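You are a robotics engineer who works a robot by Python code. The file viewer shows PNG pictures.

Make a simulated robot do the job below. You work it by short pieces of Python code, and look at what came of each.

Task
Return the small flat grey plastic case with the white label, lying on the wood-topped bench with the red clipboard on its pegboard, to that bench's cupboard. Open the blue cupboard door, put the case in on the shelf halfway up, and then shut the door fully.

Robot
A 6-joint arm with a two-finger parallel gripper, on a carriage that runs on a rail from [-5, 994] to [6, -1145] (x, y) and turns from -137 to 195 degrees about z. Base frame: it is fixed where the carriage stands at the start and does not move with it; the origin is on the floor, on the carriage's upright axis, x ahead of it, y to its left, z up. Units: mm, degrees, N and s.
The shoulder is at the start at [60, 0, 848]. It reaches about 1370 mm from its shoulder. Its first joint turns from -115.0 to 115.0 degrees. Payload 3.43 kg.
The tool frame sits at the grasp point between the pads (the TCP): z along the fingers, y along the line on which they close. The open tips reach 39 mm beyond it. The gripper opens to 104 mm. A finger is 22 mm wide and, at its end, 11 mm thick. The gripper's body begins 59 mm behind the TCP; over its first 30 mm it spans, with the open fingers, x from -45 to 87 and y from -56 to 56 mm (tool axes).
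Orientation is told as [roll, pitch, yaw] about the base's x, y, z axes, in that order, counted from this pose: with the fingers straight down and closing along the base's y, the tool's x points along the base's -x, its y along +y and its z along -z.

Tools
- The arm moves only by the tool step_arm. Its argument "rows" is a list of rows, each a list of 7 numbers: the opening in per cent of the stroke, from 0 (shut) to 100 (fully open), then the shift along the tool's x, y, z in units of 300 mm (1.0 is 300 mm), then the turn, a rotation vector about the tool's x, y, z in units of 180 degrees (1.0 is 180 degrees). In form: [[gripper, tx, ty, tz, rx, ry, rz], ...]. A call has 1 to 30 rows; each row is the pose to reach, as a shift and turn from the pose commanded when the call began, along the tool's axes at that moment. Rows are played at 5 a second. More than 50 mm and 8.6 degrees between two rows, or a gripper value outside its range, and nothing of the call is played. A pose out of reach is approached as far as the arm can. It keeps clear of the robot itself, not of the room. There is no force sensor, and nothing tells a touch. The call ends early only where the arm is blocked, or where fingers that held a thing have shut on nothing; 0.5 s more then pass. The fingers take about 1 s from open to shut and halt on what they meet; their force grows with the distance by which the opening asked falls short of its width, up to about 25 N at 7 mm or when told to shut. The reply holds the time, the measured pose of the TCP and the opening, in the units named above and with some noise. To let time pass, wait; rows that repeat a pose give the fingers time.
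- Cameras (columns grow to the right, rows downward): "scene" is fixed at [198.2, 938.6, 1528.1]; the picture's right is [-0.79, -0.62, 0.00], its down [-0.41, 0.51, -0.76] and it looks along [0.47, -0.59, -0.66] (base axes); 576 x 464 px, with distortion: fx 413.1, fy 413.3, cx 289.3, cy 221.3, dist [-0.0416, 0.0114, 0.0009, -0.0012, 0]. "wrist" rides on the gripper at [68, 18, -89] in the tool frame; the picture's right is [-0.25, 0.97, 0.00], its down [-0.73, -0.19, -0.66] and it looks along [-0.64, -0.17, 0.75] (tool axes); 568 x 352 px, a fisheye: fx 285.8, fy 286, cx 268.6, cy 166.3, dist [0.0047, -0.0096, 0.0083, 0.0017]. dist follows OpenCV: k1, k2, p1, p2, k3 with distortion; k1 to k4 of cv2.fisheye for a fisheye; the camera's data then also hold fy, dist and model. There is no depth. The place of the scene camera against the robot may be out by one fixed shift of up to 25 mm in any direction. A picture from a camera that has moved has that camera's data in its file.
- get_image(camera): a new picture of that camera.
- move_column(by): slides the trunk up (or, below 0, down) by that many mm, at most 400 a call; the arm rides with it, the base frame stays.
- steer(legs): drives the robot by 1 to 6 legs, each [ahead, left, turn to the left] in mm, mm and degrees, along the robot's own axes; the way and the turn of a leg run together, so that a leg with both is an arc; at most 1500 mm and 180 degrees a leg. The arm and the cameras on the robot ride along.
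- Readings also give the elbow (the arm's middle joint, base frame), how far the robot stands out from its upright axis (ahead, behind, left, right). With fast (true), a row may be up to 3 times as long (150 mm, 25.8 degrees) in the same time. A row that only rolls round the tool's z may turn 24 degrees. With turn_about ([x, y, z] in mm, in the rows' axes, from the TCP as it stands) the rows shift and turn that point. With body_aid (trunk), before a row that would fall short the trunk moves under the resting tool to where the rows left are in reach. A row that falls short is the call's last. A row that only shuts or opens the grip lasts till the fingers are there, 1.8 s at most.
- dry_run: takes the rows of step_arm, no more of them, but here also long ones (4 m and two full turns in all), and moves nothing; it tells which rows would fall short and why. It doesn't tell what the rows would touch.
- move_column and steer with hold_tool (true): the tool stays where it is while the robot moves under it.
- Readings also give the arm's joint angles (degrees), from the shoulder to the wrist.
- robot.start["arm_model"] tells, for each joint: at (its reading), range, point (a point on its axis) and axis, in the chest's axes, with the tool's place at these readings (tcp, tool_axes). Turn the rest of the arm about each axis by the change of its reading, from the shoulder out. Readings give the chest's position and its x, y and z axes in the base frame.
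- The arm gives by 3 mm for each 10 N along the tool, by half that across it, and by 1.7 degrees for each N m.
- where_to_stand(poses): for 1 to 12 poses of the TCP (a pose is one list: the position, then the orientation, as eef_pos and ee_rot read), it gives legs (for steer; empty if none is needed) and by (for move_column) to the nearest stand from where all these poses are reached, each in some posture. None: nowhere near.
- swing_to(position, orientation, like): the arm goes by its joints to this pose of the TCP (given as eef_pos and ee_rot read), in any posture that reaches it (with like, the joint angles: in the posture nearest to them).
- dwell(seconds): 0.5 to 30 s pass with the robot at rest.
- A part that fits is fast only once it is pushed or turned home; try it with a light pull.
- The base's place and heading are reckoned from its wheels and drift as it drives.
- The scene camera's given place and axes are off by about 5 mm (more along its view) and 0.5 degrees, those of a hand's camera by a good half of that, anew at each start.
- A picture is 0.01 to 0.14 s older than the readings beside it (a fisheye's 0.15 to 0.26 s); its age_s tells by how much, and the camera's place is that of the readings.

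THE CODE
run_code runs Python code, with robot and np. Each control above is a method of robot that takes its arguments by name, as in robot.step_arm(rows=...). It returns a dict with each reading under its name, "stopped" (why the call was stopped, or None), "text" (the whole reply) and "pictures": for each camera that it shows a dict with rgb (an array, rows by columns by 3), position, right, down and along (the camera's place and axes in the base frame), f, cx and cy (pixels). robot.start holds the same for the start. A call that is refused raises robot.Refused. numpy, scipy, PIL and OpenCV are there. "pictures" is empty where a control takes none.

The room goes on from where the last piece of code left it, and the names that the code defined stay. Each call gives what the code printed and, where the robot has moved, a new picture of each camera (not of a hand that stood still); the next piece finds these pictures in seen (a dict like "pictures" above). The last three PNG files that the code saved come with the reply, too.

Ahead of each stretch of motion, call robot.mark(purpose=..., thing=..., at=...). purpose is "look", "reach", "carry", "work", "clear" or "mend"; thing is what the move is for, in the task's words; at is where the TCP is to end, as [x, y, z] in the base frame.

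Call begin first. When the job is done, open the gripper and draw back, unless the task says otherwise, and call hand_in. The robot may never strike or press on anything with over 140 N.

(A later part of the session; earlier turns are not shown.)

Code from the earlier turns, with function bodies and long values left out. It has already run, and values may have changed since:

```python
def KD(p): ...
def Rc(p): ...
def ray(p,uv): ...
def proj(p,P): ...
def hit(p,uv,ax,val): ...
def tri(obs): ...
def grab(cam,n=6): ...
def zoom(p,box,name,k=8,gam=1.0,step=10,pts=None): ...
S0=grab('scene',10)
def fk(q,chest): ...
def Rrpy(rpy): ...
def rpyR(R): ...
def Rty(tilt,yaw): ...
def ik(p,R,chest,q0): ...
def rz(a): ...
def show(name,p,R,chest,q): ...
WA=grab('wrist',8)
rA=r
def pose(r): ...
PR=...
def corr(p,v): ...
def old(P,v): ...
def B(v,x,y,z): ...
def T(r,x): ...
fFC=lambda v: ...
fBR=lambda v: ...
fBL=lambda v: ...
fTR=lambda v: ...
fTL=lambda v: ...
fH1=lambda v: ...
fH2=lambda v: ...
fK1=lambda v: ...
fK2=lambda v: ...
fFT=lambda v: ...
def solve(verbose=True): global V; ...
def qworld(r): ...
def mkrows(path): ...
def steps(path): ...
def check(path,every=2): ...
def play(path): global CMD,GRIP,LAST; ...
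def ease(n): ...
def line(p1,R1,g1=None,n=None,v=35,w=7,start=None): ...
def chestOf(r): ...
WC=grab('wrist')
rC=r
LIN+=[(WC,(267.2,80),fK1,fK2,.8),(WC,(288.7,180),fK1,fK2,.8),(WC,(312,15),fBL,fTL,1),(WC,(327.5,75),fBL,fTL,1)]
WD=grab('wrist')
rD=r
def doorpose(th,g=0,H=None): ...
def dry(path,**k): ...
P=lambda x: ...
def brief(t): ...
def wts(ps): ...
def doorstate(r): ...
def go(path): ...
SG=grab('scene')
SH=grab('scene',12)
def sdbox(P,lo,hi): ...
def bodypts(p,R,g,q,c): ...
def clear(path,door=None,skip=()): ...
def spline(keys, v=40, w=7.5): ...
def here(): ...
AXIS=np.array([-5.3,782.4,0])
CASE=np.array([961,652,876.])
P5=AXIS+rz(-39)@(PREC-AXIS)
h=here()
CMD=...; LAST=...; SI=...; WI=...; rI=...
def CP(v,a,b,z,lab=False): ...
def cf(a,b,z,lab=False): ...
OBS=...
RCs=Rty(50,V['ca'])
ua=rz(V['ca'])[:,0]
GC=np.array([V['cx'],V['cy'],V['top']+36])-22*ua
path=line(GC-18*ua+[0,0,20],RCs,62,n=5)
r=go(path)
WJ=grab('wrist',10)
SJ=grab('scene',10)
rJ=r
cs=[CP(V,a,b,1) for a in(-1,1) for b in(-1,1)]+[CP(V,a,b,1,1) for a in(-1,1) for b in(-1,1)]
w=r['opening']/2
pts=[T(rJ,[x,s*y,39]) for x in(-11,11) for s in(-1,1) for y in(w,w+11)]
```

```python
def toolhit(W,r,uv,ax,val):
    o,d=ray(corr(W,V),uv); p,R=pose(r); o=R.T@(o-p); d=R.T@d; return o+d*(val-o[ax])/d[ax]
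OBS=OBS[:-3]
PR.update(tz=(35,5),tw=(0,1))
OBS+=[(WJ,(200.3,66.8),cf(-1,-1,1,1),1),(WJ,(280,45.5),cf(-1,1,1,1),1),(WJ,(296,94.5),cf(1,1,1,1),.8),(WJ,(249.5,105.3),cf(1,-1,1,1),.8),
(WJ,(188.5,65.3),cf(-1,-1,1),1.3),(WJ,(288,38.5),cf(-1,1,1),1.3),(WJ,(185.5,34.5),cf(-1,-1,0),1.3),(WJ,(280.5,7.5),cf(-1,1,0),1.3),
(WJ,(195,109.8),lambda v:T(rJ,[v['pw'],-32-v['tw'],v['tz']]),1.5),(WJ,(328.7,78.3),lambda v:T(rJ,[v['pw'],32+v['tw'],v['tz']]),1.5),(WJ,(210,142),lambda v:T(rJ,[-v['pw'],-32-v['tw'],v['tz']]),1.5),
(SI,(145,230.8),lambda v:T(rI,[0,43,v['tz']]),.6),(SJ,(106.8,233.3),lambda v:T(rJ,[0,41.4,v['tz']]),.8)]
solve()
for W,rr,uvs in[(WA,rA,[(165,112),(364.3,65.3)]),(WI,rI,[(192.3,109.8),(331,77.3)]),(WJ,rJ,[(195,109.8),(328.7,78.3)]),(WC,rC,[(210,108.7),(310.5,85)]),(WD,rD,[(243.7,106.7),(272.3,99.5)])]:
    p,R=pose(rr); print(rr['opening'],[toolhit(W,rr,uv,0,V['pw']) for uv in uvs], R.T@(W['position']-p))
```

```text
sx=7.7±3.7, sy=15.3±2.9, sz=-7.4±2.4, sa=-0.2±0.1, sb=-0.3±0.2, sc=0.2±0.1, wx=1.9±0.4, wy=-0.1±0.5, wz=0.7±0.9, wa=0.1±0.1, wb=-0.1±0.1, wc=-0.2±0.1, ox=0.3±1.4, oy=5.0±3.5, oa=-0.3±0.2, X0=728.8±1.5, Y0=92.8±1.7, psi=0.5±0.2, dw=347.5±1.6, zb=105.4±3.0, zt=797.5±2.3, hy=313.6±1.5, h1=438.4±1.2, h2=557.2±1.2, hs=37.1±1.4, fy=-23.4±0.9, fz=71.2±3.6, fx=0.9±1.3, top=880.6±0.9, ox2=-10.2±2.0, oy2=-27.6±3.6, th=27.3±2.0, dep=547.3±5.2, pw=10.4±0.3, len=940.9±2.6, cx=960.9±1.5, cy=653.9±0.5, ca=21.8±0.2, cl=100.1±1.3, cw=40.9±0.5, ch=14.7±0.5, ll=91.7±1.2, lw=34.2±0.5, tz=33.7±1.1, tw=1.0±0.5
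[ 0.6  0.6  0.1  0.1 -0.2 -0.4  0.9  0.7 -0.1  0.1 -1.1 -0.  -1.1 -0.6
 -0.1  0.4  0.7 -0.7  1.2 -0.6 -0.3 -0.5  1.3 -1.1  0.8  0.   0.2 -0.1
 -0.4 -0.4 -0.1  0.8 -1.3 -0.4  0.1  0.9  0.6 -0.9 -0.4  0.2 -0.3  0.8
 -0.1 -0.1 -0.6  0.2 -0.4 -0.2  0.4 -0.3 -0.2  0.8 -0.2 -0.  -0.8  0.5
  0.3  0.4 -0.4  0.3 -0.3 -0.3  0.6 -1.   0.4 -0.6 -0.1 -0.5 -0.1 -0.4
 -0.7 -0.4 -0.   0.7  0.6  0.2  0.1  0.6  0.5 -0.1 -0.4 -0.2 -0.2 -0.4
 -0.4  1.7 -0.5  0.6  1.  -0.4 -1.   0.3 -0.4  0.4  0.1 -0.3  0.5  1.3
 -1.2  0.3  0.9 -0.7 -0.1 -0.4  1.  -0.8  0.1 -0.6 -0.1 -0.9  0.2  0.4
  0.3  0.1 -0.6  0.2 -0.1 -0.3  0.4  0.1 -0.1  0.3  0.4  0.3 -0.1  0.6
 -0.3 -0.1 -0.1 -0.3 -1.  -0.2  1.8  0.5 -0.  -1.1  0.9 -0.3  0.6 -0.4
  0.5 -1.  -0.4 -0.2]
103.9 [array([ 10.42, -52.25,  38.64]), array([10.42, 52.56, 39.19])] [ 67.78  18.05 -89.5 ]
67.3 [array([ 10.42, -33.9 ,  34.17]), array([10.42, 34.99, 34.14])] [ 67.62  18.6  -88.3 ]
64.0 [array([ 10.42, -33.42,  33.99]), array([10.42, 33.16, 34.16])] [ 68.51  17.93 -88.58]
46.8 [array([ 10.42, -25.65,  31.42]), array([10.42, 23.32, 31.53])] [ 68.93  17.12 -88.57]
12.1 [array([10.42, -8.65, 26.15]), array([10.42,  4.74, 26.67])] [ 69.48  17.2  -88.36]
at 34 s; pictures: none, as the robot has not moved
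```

```python
CMD=[pose(LAST)[0],CMD[1]]
RCs=Rty(50,V['ca']); ua=rz(V['ca'])[:,0]
GC=np.array([V['cx'],V['cy'],V['top']+30.5])-15.5*ua
path=line(GC,RCs,51,n=3); path=[(p,R,51) for p,R,g in path]+[(GC,RCs,0)]
r=go(path)
WK=grab('wrist',10); SK=grab('scene',10); rK=r
cs=[CP(V,a,b,1) for a in(-1,1) for b in(-1,1)]+[CP(V,a,b,1,1) for a in(-1,1) for b in(-1,1)]
zoom(WK,(140,0,380,180),'a.png',6,0.7,10,proj(corr(WK,V),cs))
zoom(SK,(80,175,200,250),'b.png',10,0.5,5)
```

```text
{'stopped': None, 't': 36.4, 'eef_pos': [943.5, 647.2, 911.6], 'ee_rot': [0.1, -49.6, 21.7], 'opening': 42.0, 'joint angles': [-7.9, 28.3, 0.0, 99.1, -107.1, -27.3, 84.7], 'elbow': [410.6, 674.6, 1292.9], "joints allow a turn about the tool's z of": [90.0, -250.0], 'chest position': [-5.3, 782.3, 707.6]}
  dev base [-2.97 -0.96  0.54] tool [ 1.58  0.21 -2.73] rot [-0.01  0.4   0.08]
at 36 s; pictures: scene, wrist, a.png, b.png
```

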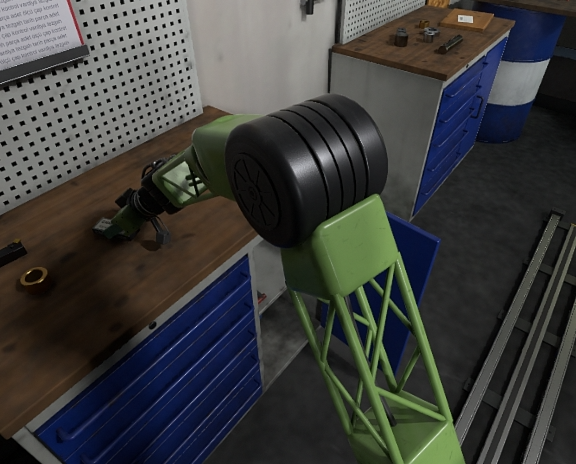

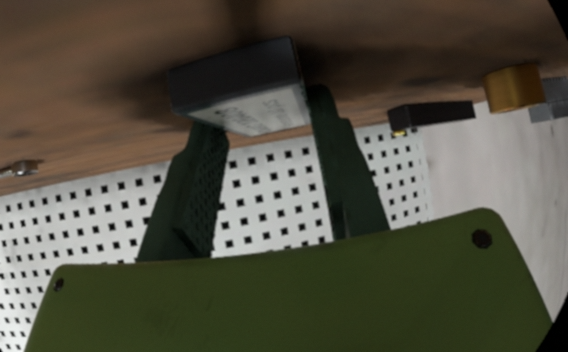

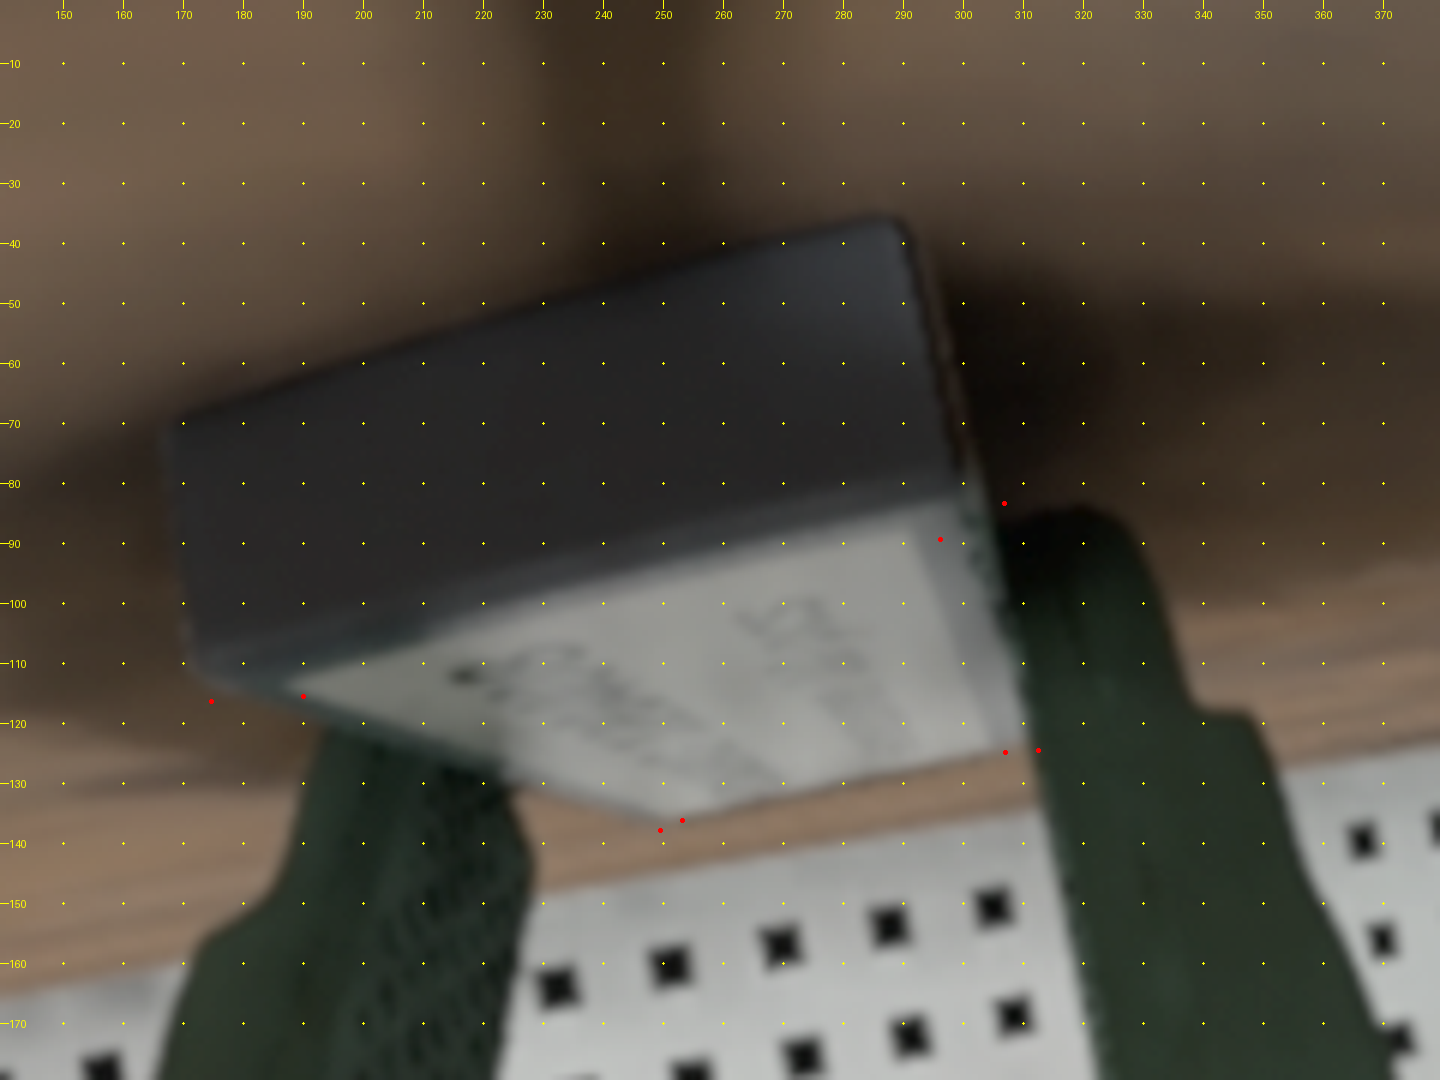

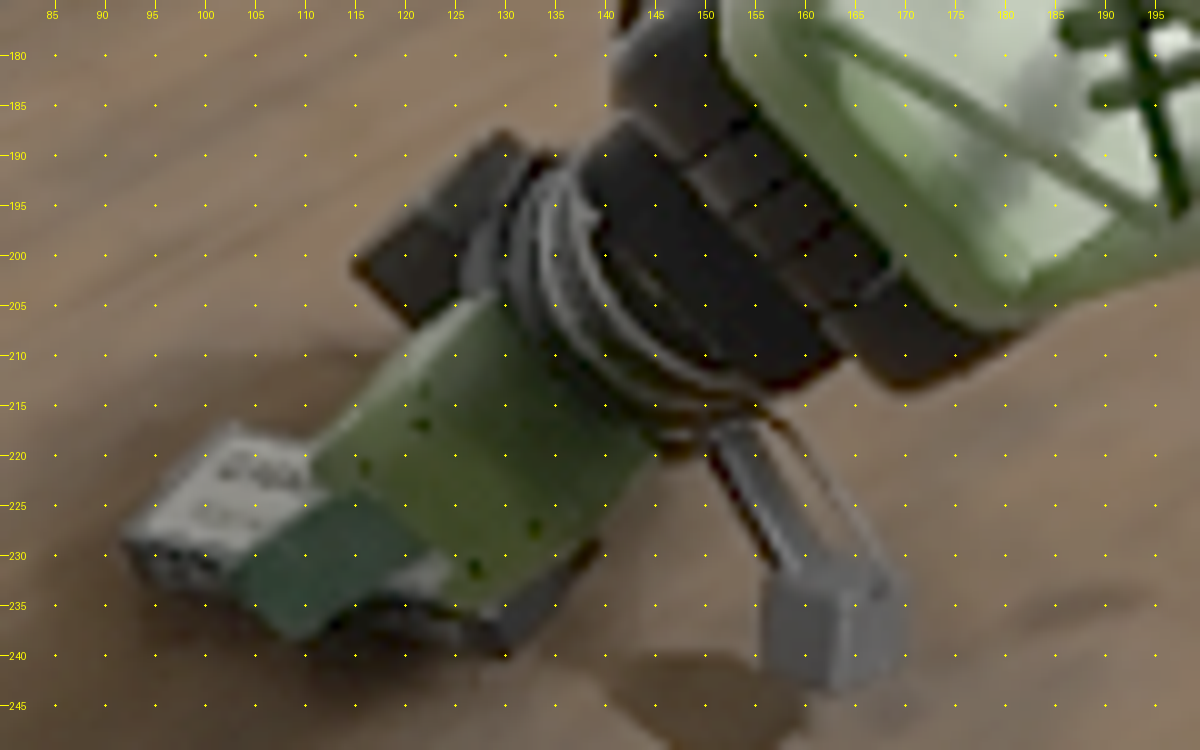

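```python
CMD=[CMD[0]+[-1.5,-.5,0],CMD[1]]
robot.mark(purpose="carry",thing="small flat grey plastic case with the white label",at=[843,230,497])
h=here()
path=spline([h,[925,640,945,50,21.8,0],[777,572,972,50,20,0]],v=38); clear(path)
r=go(path)
if r and r['stopped'] is None and r['opening']>38:
    WL=grab('wrist',4)
    r=robot.steer(legs=[[0,0,-24.7]]); print(r['text']); LAST=r; CMD=list(pose(r))
```

```text
q1 [-7.7 -6.8 -5.1 -3.2 -1.1  0.9  1.9]
near {('cam', 'top'): (29, 0), ('cam', 'rail'): (58, 0), ('cam', 'left'): (58, 0), ('tips', 'top'): (14, 0), ('tips', 'rail'): (43, 0), ('tips', 'left'): (43, 0)}
{'stopped': None, 't': 38.3, 'eef_pos': [777.9, 572.4, 972.2], 'ee_rot': [0.0, -49.6, 19.9], 'opening': 42.0, 'joint angles': [2.0, 15.8, 0.0, 112.3, -107.7, -33.2, 79.6], 'elbow': [263.7, 672.5, 1362.0], "joints allow a turn about the tool's z of": [90.0, -250.0], 'chest position': [-5.3, 782.3, 707.6]}
  dev base [0.9 0.4 0.2] tool [-0.78  0.07  0.62] rot [0.08 0.4  0.06]
t: 40.0
eef_pos: [619.8, 266.6, 973.0]
ee_rot: [-0.1, -49.6, -4.6]
opening: 42.0
joint angles: [1.9, 15.8, 0.0, 112.3, -107.7, -33.1, 79.7]
elbow: [193.3, 565.5, 1360.3]
trunk travel left (down, up): [-323.0, 667.0]
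robot x, y, heading: [-4.2, 783.6, -45.7]
stands out: [1649.0, 411.0, 403.0, 1594.0]
chest position: [-5.4, 782.3, 707.6]
chest axes: [[0.6975, -0.7166, 0.0], [0.7166, 0.6975, 0.0], [0.0, 0.0, 1.0]]
at 40 s; pictures: scene, wrist
```

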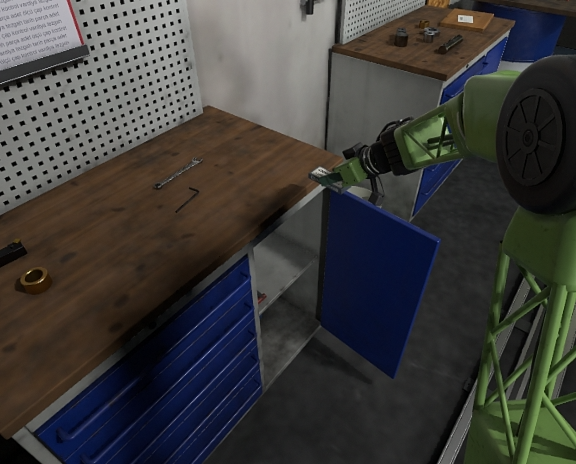

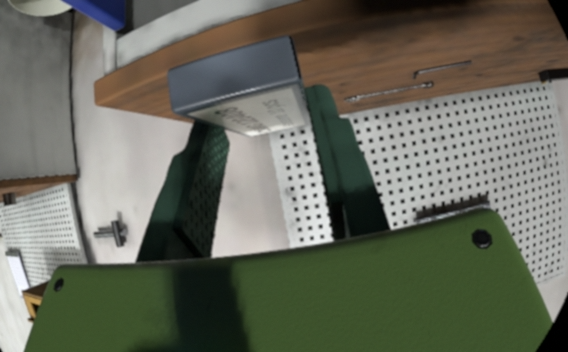

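```python
WM=grab('wrist',6); rM=LAST
h=here(); TL=h[3]
path=spline([h,[618,262,820,TL,-5,0],[645,254,640,TL,-5,0],[705,245,555,TL,-5,0]],v=42)
p2=line([843,230,497],Rty(TL,-5),start=path[-1])
check(path+p2,3); clear(path+p2)
r=go(path)
WN=grab('wrist',12); SN=grab('scene',8); rN=r
sh=[[772,y,465] for y in(95,150,200,250,300,350,400,441)]+[[x,y,465] for x in(850,950,1100,1250) for y in(95,443)]
zoom(WN,(0,0,568,270),'a.png',3,0.6,20,proj(corr(WN,V),sh))
```

```text
rows 18 max step (np.float64(41.632481140838166), np.float64(0.12897962465255636))
  [619 266 954] [  48   17  114 -104  -32   76] marg 33 err 0.0 elb [ 200  561 1356] fa [ 296  456 1296] wr [ 456  279 1093]
  [618 263 836] [ 48  24 121 -82 -32  49] marg 26 err 0.0 elb [ 250  503 1322] fa [ 333  412 1229] wr [455 277 975]
  [629 258 712] [ 47  33 124 -62 -36  26] marg 23 err 0.0 elb [ 319  432 1259] fa [ 386  359 1140] wr [466 272 851]
  [669 250 595] [ 45  44 122 -50 -40  14] marg 25 err 0.0 elb [ 398  374 1170] fa [ 454  317 1038] wr [506 264 734]
  [718 244 549] [ 43  49 117 -48 -39  13] marg 30 err 0.0 elb [ 442  364 1124] fa [501 309 992] wr [556 258 688]
  [804 234 513] [ 39  54 107 -48 -35  18] marg 40 err 0.0 elb [ 492  369 1073] fa [563 312 949] wr [641 248 652]
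  [843 230 497] [ 38  57 102 -48 -33  21] marg 45 err 0.0 elb [ 514  372 1048] fa [590 313 928] wr [680 244 636]
every row is in reach
q1 [ 1.8  1.9  2.   2.1  2.1  1.9  1.6  1.2  0.6 -0.5 -1.6 -2.3 -2.9 -4.1
 -5.5 -6.7 -7.7 -8.2]
near {('tips', 'shelf'): (-3, 17), ('fore', 'rail'): (31, 17), ('fore', 'top'): (37, 17), ('wrist', 'shelf'): (48, 17), ('body', 'shelf'): (50, 17), ('cam', 'shelf'): (40, 17)}
{'stopped': None, 't': 42.9, 'eef_pos': [703.6, 244.1, 553.9], 'ee_rot': [0.0, -49.8, -5.0], 'opening': 42.0, 'joint angles': [-2.2, 48.5, 0.0, 118.5, -47.5, -40.1, 12.6], 'elbow': [434.9, 365.9, 1130.1], "joints allow a turn about the tool's z of": [160.0, -180.0], 'chest position': [-5.3, 782.3, 707.7]}
  dev base [-1.4 -0.9 -1.1] tool [ 1.69 -1.02 -0.29] rot [ 0.  -0.2  0. ]
at 43 s; pictures: scene, wrist, a.png
```

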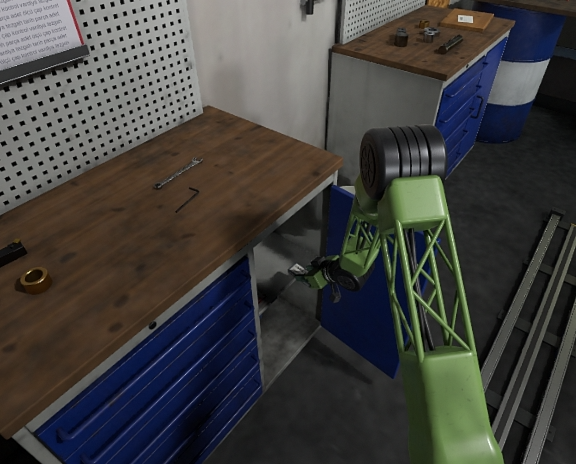

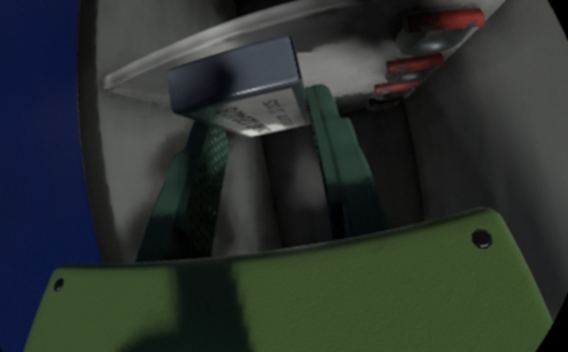

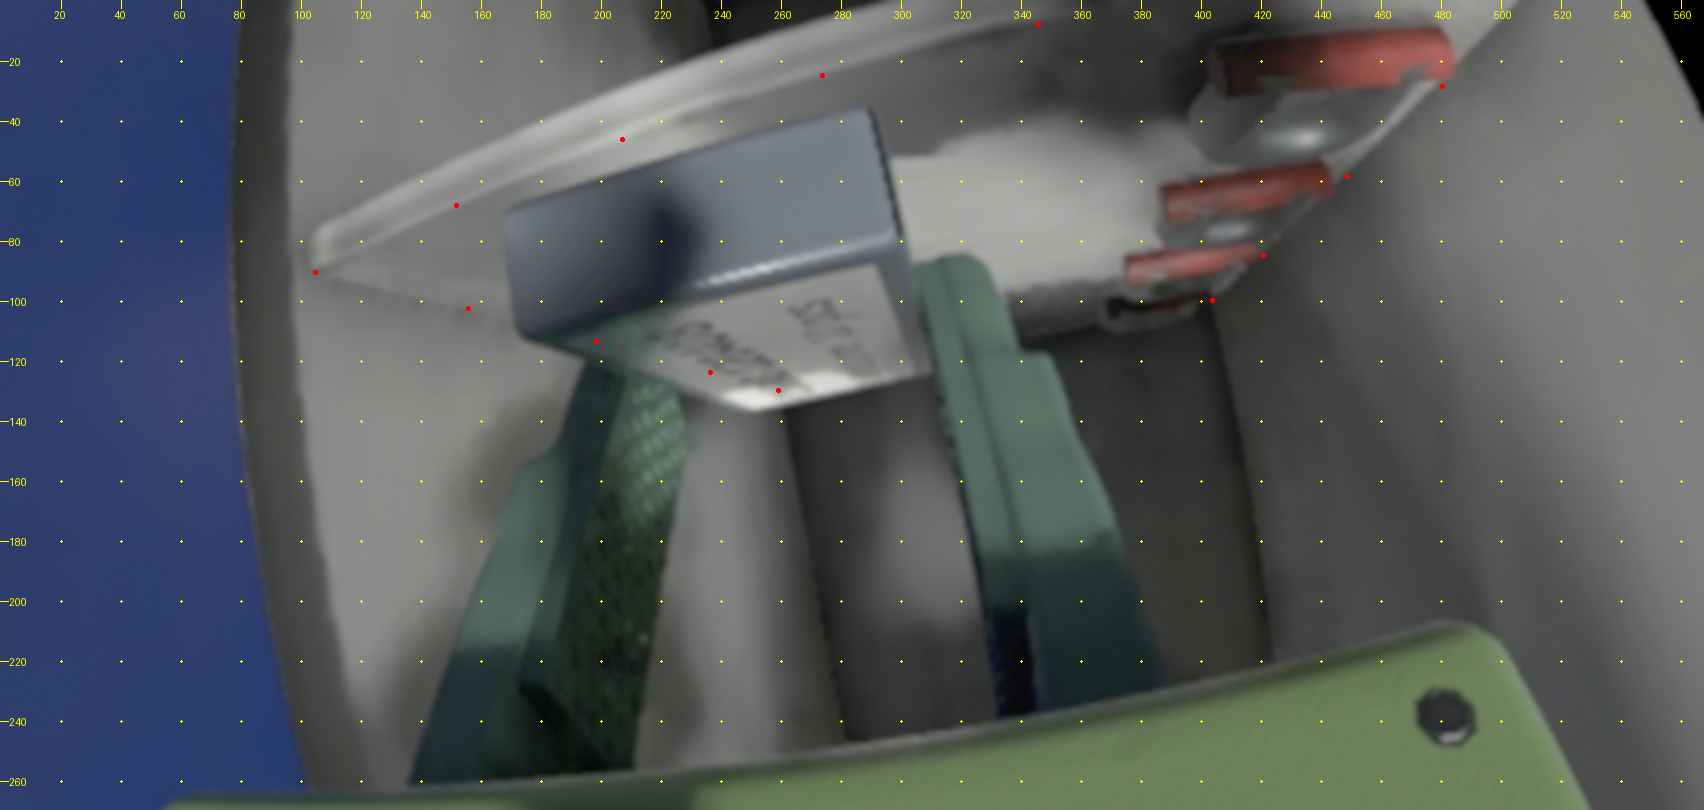

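```python
def enh(p,lo,hi):
    q=dict(p); q['rgb']=(np.clip((p['rgb'].astype(float)-lo)/(hi-lo),0,1)*255).astype(np.uint8); return q
zoom(enh(WN,20,170),(90,0,350,120),'a.png',7,0.9,10)
zoom(enh(WN,10,150),(320,0,530,130),'b.png',7,0.8,10)
zoom(enh(SH,30,110),(250,220,325,320),'c.png',12,1,5)
```

```text
at 43 s; pictures: a.png, b.png, c.png
```

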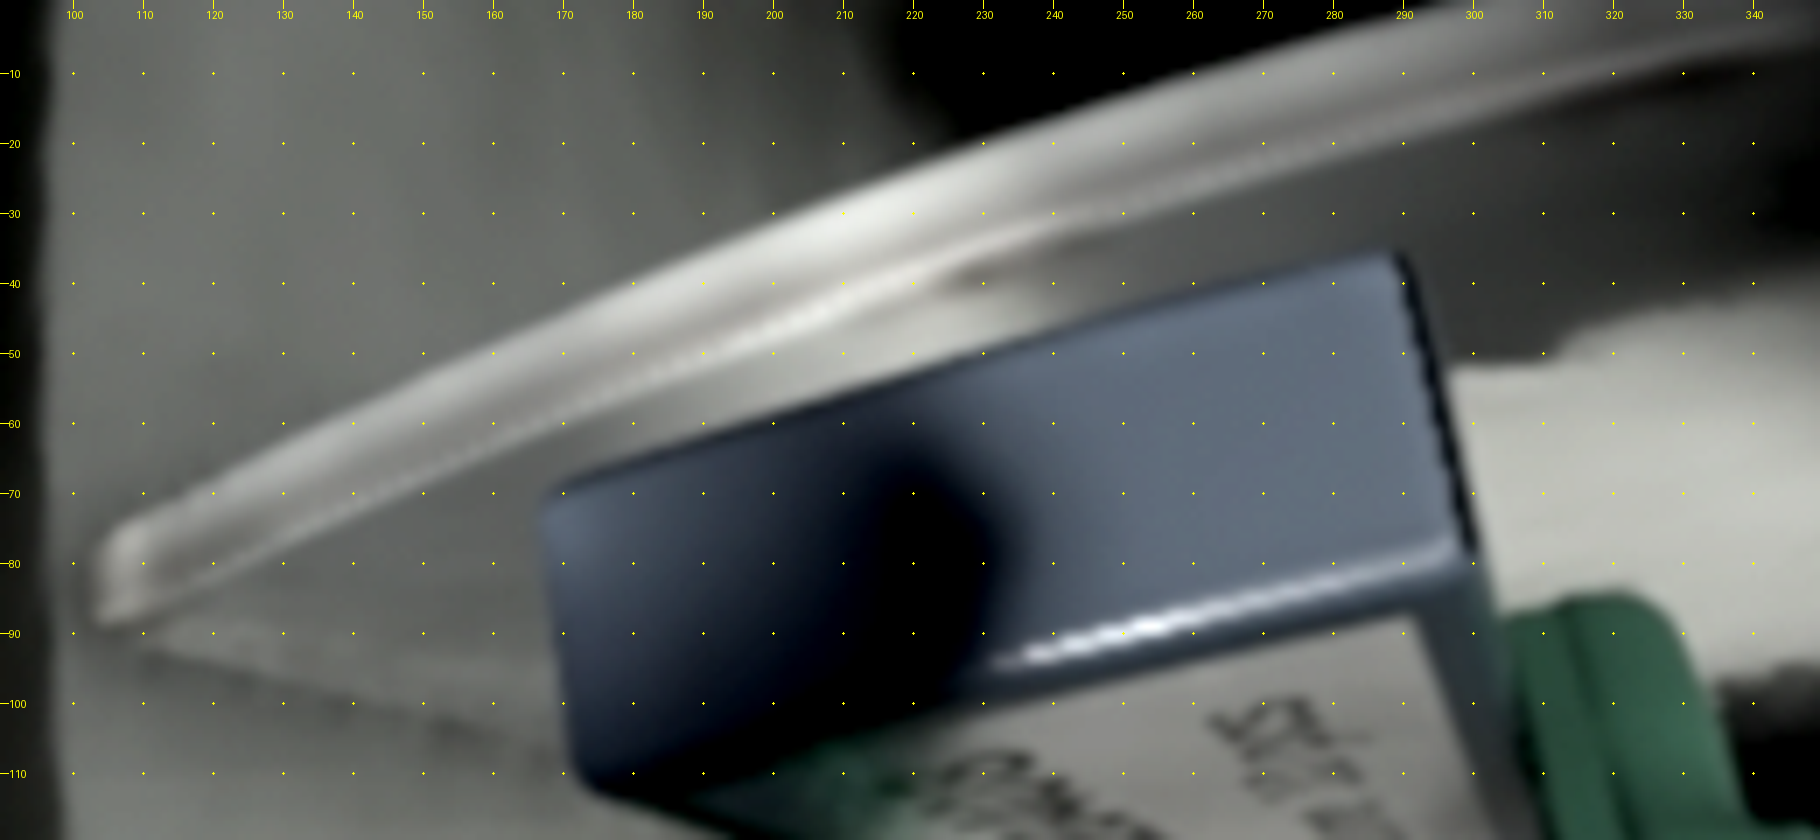

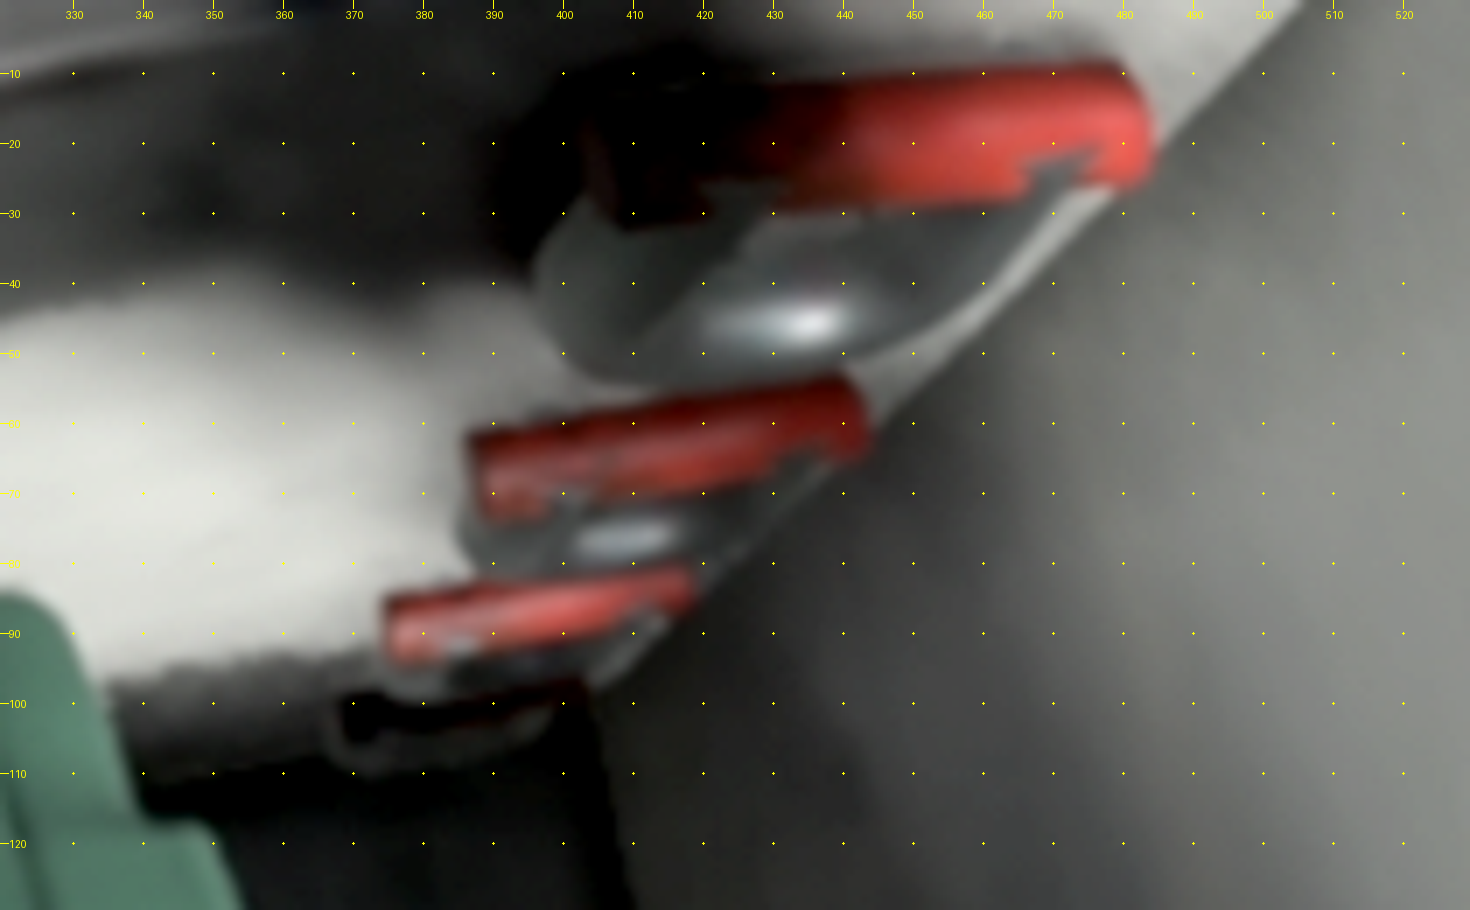

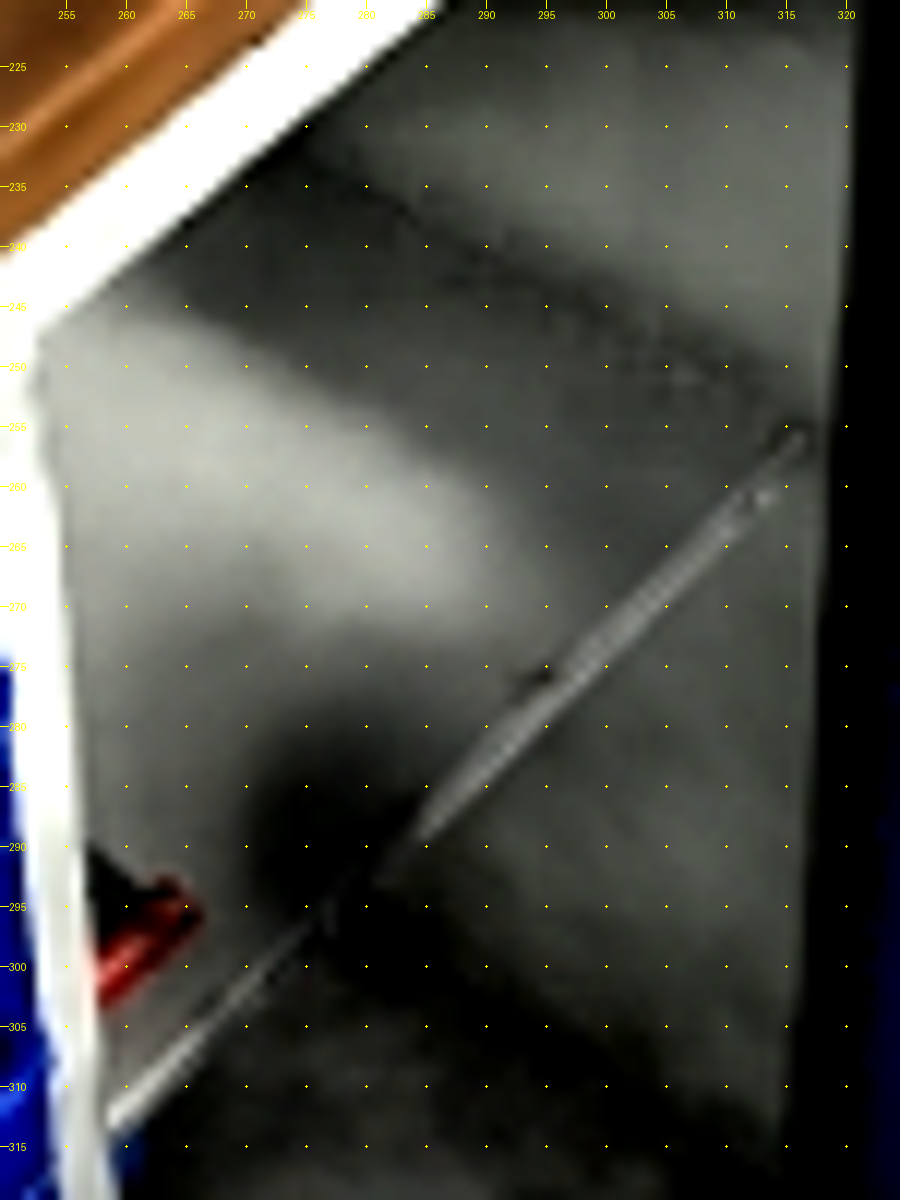

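```python
PR.update(sfx=(44,20),sfz=(465,20),sft=(12,6),sy0=(0,10),sy1=(352,15))
e0=lambda v:B(v,v['sfx']+.7,v['sy0'],v['sfz']-.7); e1=lambda v:B(v,v['sfx']+.7,v['sy1'],v['sfz']-.7)
b0=lambda v:B(v,v['sfx'],v['sy0'],v['sfz']-v['sft']); b1=lambda v:B(v,v['sfx'],v['sy1'],v['sfz']-v['sft'])
r0a=lambda v:B(v,50,v['sy0'],v['sfz']); r0b=lambda v:B(v,500,v['sy0'],v['sfz']); l0a=lambda v:B(v,50,v['sy1'],v['sfz']); l0b=lambda v:B(v,500,v['sy1'],v['sfz'])
OBS+=[(SG,(317.3,255.3),e0,.7),(WN,(102.8,88.7),e0,1)]
LIN+=[(WN,uv,e0,e1,.8) for uv in[(130,76.7),(170,58.5),(210,42.3),(260,25.3),(300,14)]]+[(WN,uv,b0,b1,.8) for uv in[(130,62.5),(180,40),(250,13)]]
LIN+=[(SH,uv,e0,e1,.5) for uv in[(259.5,311.3),(270,301.3),(286,285.7),(305,266.9)]]+[(SH,uv,b0,b1,.6) for uv in[(262,311.4),(290,284.5),(305,269.8)]]
LIN+=[(SG,uv,r0a,r0b,.6) for uv in[(280,234.3),(300,245.3),(312,251.8)]]+[(WN,uv,r0a,r0b,1) for uv in[(120,93.7),(140,99),(160,104)]]+[(WN,uv,l0a,l0b,.8) for uv in[(500,5.5),(470,36.5),(450,55.7)]]
solve(); print(e0(V),e1(V))
```

```text
sx=6.5±3.6, sy=13.3±2.5, sz=-6.6±2.4, sa=-0.2±0.1, sb=-0.5±0.2, sc=0.2±0.1, wx=1.9±0.4, wy=-0.0±0.5, wz=0.5±0.9, wa=0.1±0.1, wb=-0.1±0.1, wc=-0.2±0.1, ox=0.6±1.4, oy=4.7±3.4, oa=-0.3±0.2, X0=729.1±1.4, Y0=92.8±1.7, psi=0.5±0.2, dw=347.7±1.6, zb=104.9±3.0, zt=797.4±2.3, hy=313.6±1.5, h1=438.4±1.2, h2=557.3±1.2, hs=37.1±1.4, fy=-23.4±0.9, fz=70.8±3.5, fx=0.8±1.2, top=880.5±0.9, ox2=-10.3±2.0, oy2=-27.0±3.5, th=27.4±2.0, dep=547.8±5.2, pw=10.4±0.3, len=941.1±2.6, cx=961.0±1.5, cy=654.0±0.5, ca=21.8±0.2, cl=100.2±1.3, cw=41.0±0.5, ch=14.7±0.5, ll=91.8±1.2, lw=34.3±0.5, tz=33.6±1.1, tw=1.1±0.5, sfx=44.9±1.7, sfz=462.5±1.1, sft=12.5±0.6, sy0=-3.9±2.4, sy1=349.9±3.1
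[ 1.   0.5  0.1  0.  -0.1 -0.4  1.1  0.7  0.   0.  -1.1 -0.  -1.  -0.6
  0.   0.4  0.9 -0.9  1.1 -0.7 -0.3 -0.5  1.3 -1.1  0.7  0.1  0.4 -0.2
 -0.3 -0.6 -0.2  0.7 -1.2 -0.5  0.1  0.9  0.7 -0.8 -0.3  0.4 -0.3  0.7
 -0.2 -0.2 -0.8  0.2 -0.5 -0.2  0.5 -0.3 -0.2  0.8 -0.  -0.1 -0.5  0.4
  0.2  0.5 -0.4  0.4 -0.3 -0.3  0.6 -1.1  0.4 -0.7 -0.1 -0.5 -0.1 -0.4
 -0.7 -0.4 -0.1  0.8  0.7  0.1  0.1  0.6  0.4 -0.1 -0.4 -0.3 -0.2 -0.3
 -0.4  1.7 -0.5  0.7  1.  -0.4 -1.   0.3 -0.4  0.4  0.1 -0.3  0.5  1.3
 -1.1  0.4  0.9 -0.7 -0.  -0.5  1.  -0.8  0.2 -0.6 -0.1 -1.   0.2  0.3
  0.2  0.1 -0.5  0.2 -0.1 -0.3  0.4  0.1 -0.1  0.3  0.4  0.3 -0.2  0.7
 -0.3 -0.1 -0.5 -0.7 -0.3  0.8 -0.2 -0.3 -1.  -0.2  1.8  0.5 -0.  -0.9
  1.1 -0.6  0.5 -0.3  0.5 -1.  -0.3 -0.1  0.9  0.6 -0.  -0.4 -0.5  0.1
  0.6 -0.6  0.6  0.1 -0.3 -0.3  0.7 -0.4 -0.7  0.9  0.4  0.3 -0.4  0.2
  0.4  0.2 -0.3  0.1]
[774.73  89.27 461.78] [771.58 443.08 461.78]
at 43 s; pictures: none, as the robot has not moved
```

```python
CMD=[CMD[0]+[-1,-.6,-.8],CMD[1]]
h=here()
path=spline([h,[815,233,522,TL,-5,0],[838,230,499,TL,-5,0]],v=33)+[(np.array([839,230,493.2]),Rty(TL,-5),0)]
clear(path)
r=go(path)
WO=grab('wrist',10); SO=grab('scene',8); rO=r
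zoom(WO,(100,0,450,200),'a.png',4,0.6,20)
zoom(SO,(240,170,400,330),'b.png',7,0.5,10)
```

```text
q1 [-3.  -4.3 -5.6 -6.9 -7.7 -8.  -8.1]
near {('tips', 'shelf'): (-6, 6), ('fore', 'top'): (40, 6), ('fore', 'rail'): (35, 6), ('cam', 'shelf'): (41, 6), ('wrist', 'shelf'): (44, 6), ('body', 'shelf'): (46, 6)}
{'stopped': None, 't': 44.5, 'eef_pos': [839.1, 230.7, 495.9], 'ee_rot': [0.0, -49.6, -5.2], 'opening': 42.0, 'joint angles': [-8.0, 56.7, 0.0, 102.5, -47.9, -33.7, 20.2], 'elbow': [512.1, 372.9, 1049.8], "joints allow a turn about the tool's z of": [150.0, -190.0], 'chest position': [-5.4, 782.4, 707.8]}
  dev base [0.1 0.7 2.7] tool [-2.08  0.71 -1.72] rot [0.15 0.   0.13]
at 45 s; pictures: scene, wrist, a.png, b.png
```

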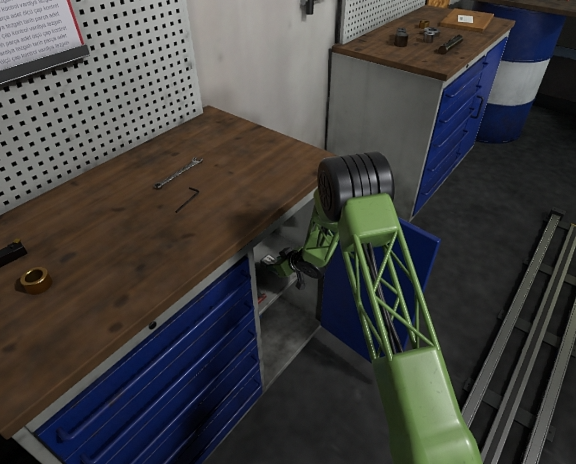

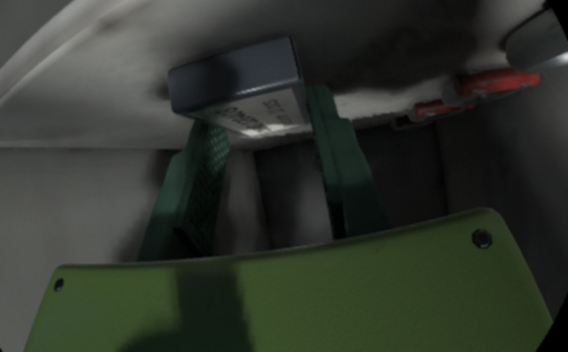

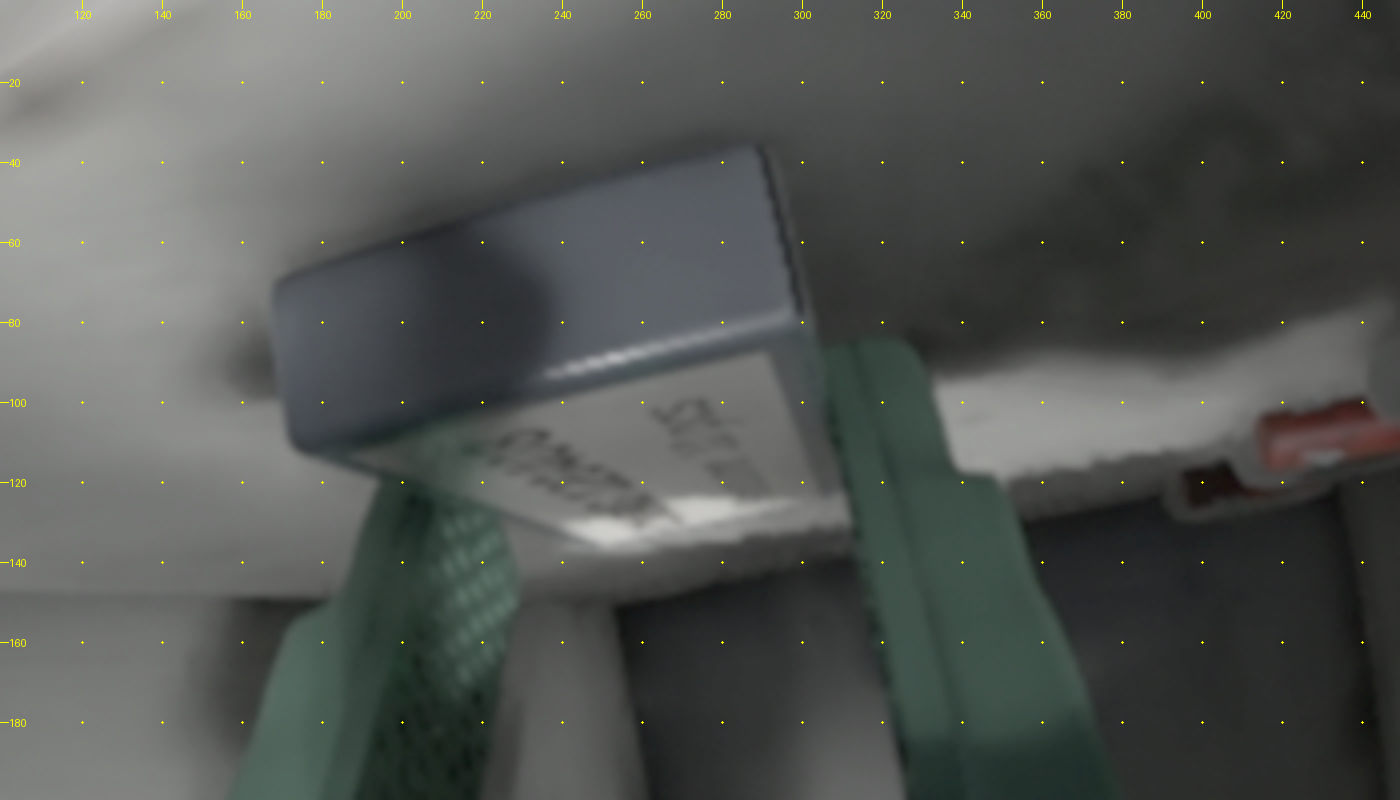

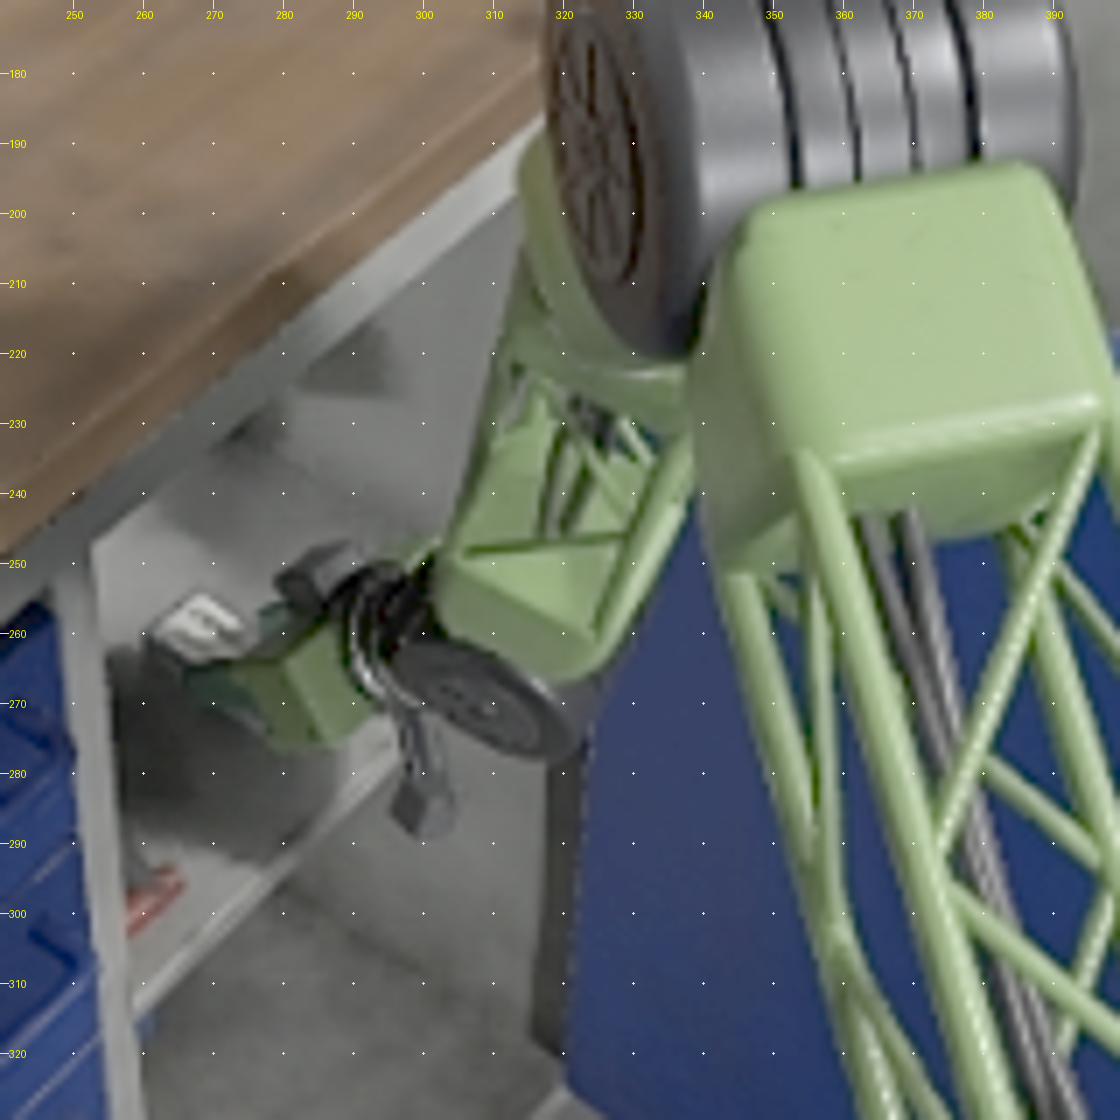

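```python
HD=np.array([727.,94.,0])
def pushpose(th,gap=0,rho=200,zc=748):
    s=np.clip(th/85.3,0,1); R=Rty(50-15*s,10+40*s); M=rz(th+.5); n=M[:,0]; u=M[:,1]
    tip=np.array([R@[x,y,24.7] for x in(-10.5,10.5) for y in(-10,10)])
    p=HD+u*rho+[0,0,zc]-R@[-10.5,0,24.7]
    p=p-n*(((p+tip-HD)@n).max()+gap)
    return (p,R,0)
pb,Rb,_=pushpose(85.3,24); OVER=pb+[0,0,100]
PT7=AXIS+rz(7)@(OVER-AXIS); print(pb,OVER,PT7)
h=here(); h[5]=55; h[2]+=2
path=[(CMD[0],CMD[1],55)]+spline([h,[815,232,522,TL,-5,55],[700,243,570,TL,-5,55],[622,245,720,46,8,25],[595,215,848,39,30,0],list(PT7)+[35,43,0]],v=42)
check(path,2); clear(path)
```

```text
[510.72  61.44 762.21] [510.72  61.44 862.21] [594.73 129.7  862.21]
rows 17 max step (np.float64(39.3435266633399), np.float64(7.026265673701759))
  [839 230 493] [ 38  57 102 -48 -34  20] marg 45 err 0.0 elb [ 513  370 1046] fa [589 312 925] wr [676 244 632]
  [802 233 530] [ 39  53 107 -49 -35  20] marg 40 err 0.0 elb [ 485  373 1086] fa [558 314 963] wr [639 247 669]
  [728 241 555] [ 42  49 116 -48 -38  15] marg 31 err 0.0 elb [ 443  367 1126] fa [505 311 996] wr [565 255 694]
  [670 244 606] [ 46  43 121 -55 -39  17] marg 26 err 0.0 elb [ 391  375 1176] fa [ 450  314 1047] wr [509 253 746]
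  [637 245 677] [ 49  37 121 -74 -37  30] marg 26 err 0.0 elb [ 336  399 1230] fa [ 401  325 1112] wr [479 236 822]
  [614 243 752] [ 51  31 117 -99 -39  47] marg 30 err 0.0 elb [ 289  429 1272] fa [ 363  339 1171] wr [466 212 904]
  [598 228 826] [  53   28  109 -122  -49   61] marg 38 err 0.0 elb [ 259  447 1294] fa [ 340  340 1217] wr [469 171 988]
  [595 181 858] [  54   31   98 -137  -61   64] marg 27 err 0.0 elb [ 265  421 1278] fa [ 349  303 1223] wr [ 492  103 1030]
  [595 130 862] [  56   34   89 -142  -68   63] marg 22 err 0.0 elb [ 275  386 1252] fa [ 358  262 1210] wr [ 505   46 1038]
every row is in reach
q1 [-8.1 -7.7 -6.6 -5.1 -3.3 -1.6  0.   1.5  2.9  4.   5.1  6.   6.9  7.5
  8.6  9.6 10.2]
near {('fore', 'top'): (40, 0), ('fore', 'rail'): (35, 0), ('wrist', 'shelf'): (44, 0), ('body', 'shelf'): (46, 0), ('cam', 'shelf'): (41, 0), ('tips', 'shelf'): (-6, 0), ('fore', 'door'): (49, 8), ('body', 'door'): (46, 10), ('wrist', 'door'): (58, 9), ('tips', 'door'): (29, 16)}
at 45 s; pictures: scene, wrist
```

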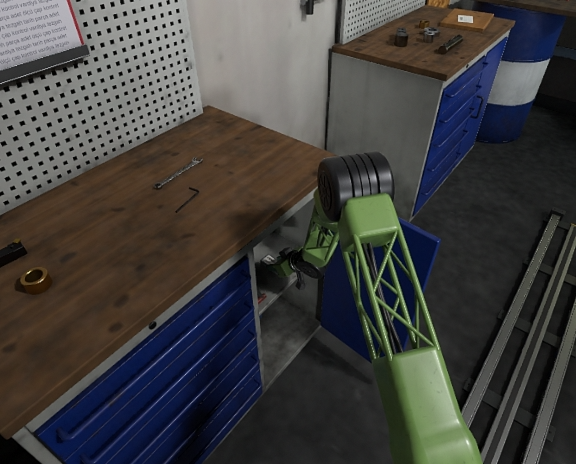

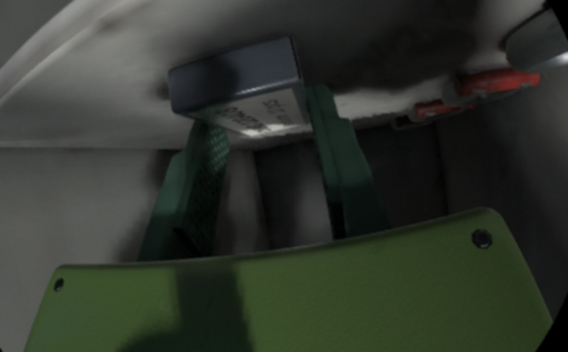

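```python
robot.mark(purpose="clear",thing="small flat grey plastic case with the white label",at=PT7.tolist())
p0=CMD[0]+[0,0,2.2]
r=go([(p0,CMD[1],48),(p0,CMD[1],55)]+path[1:])
SP=grab('scene',10); WP=grab('wrist',4); rP=r
cs=[np.array([857,229,464])+rz(-5)@[a*50,b*20.5,14.7] for a in(-1,1) for b in(-1,1)]
dc=[HD+rz(85.8)@[x,347,z] for x in(0,17) for z in(105,797)]
zoom(SP,(235,165,450,400),'a.png',6,0.5,10,proj(corr(SP,V),cs+dc))
```

```text
{'stopped': None, 't': 48.8, 'eef_pos': [594.7, 130.7, 863.8], 'ee_rot': [0.2, -35.2, 43.0], 'opening': 0.0, 'joint angles': [10.2, 34.3, 0.0, 88.8, -142.3, -68.5, 63.0], 'elbow': [273.3, 386.9, 1253.1], "joints allow a turn about the tool's z of": [110.0, -230.0], 'chest position': [-5.4, 782.4, 707.7]}
  dev base [-0.03  1.    1.59] tool [-1.45  0.76 -0.92] rot [-0.2 -0.2 -0. ]
at 49 s; pictures: scene, wrist, a.png
```

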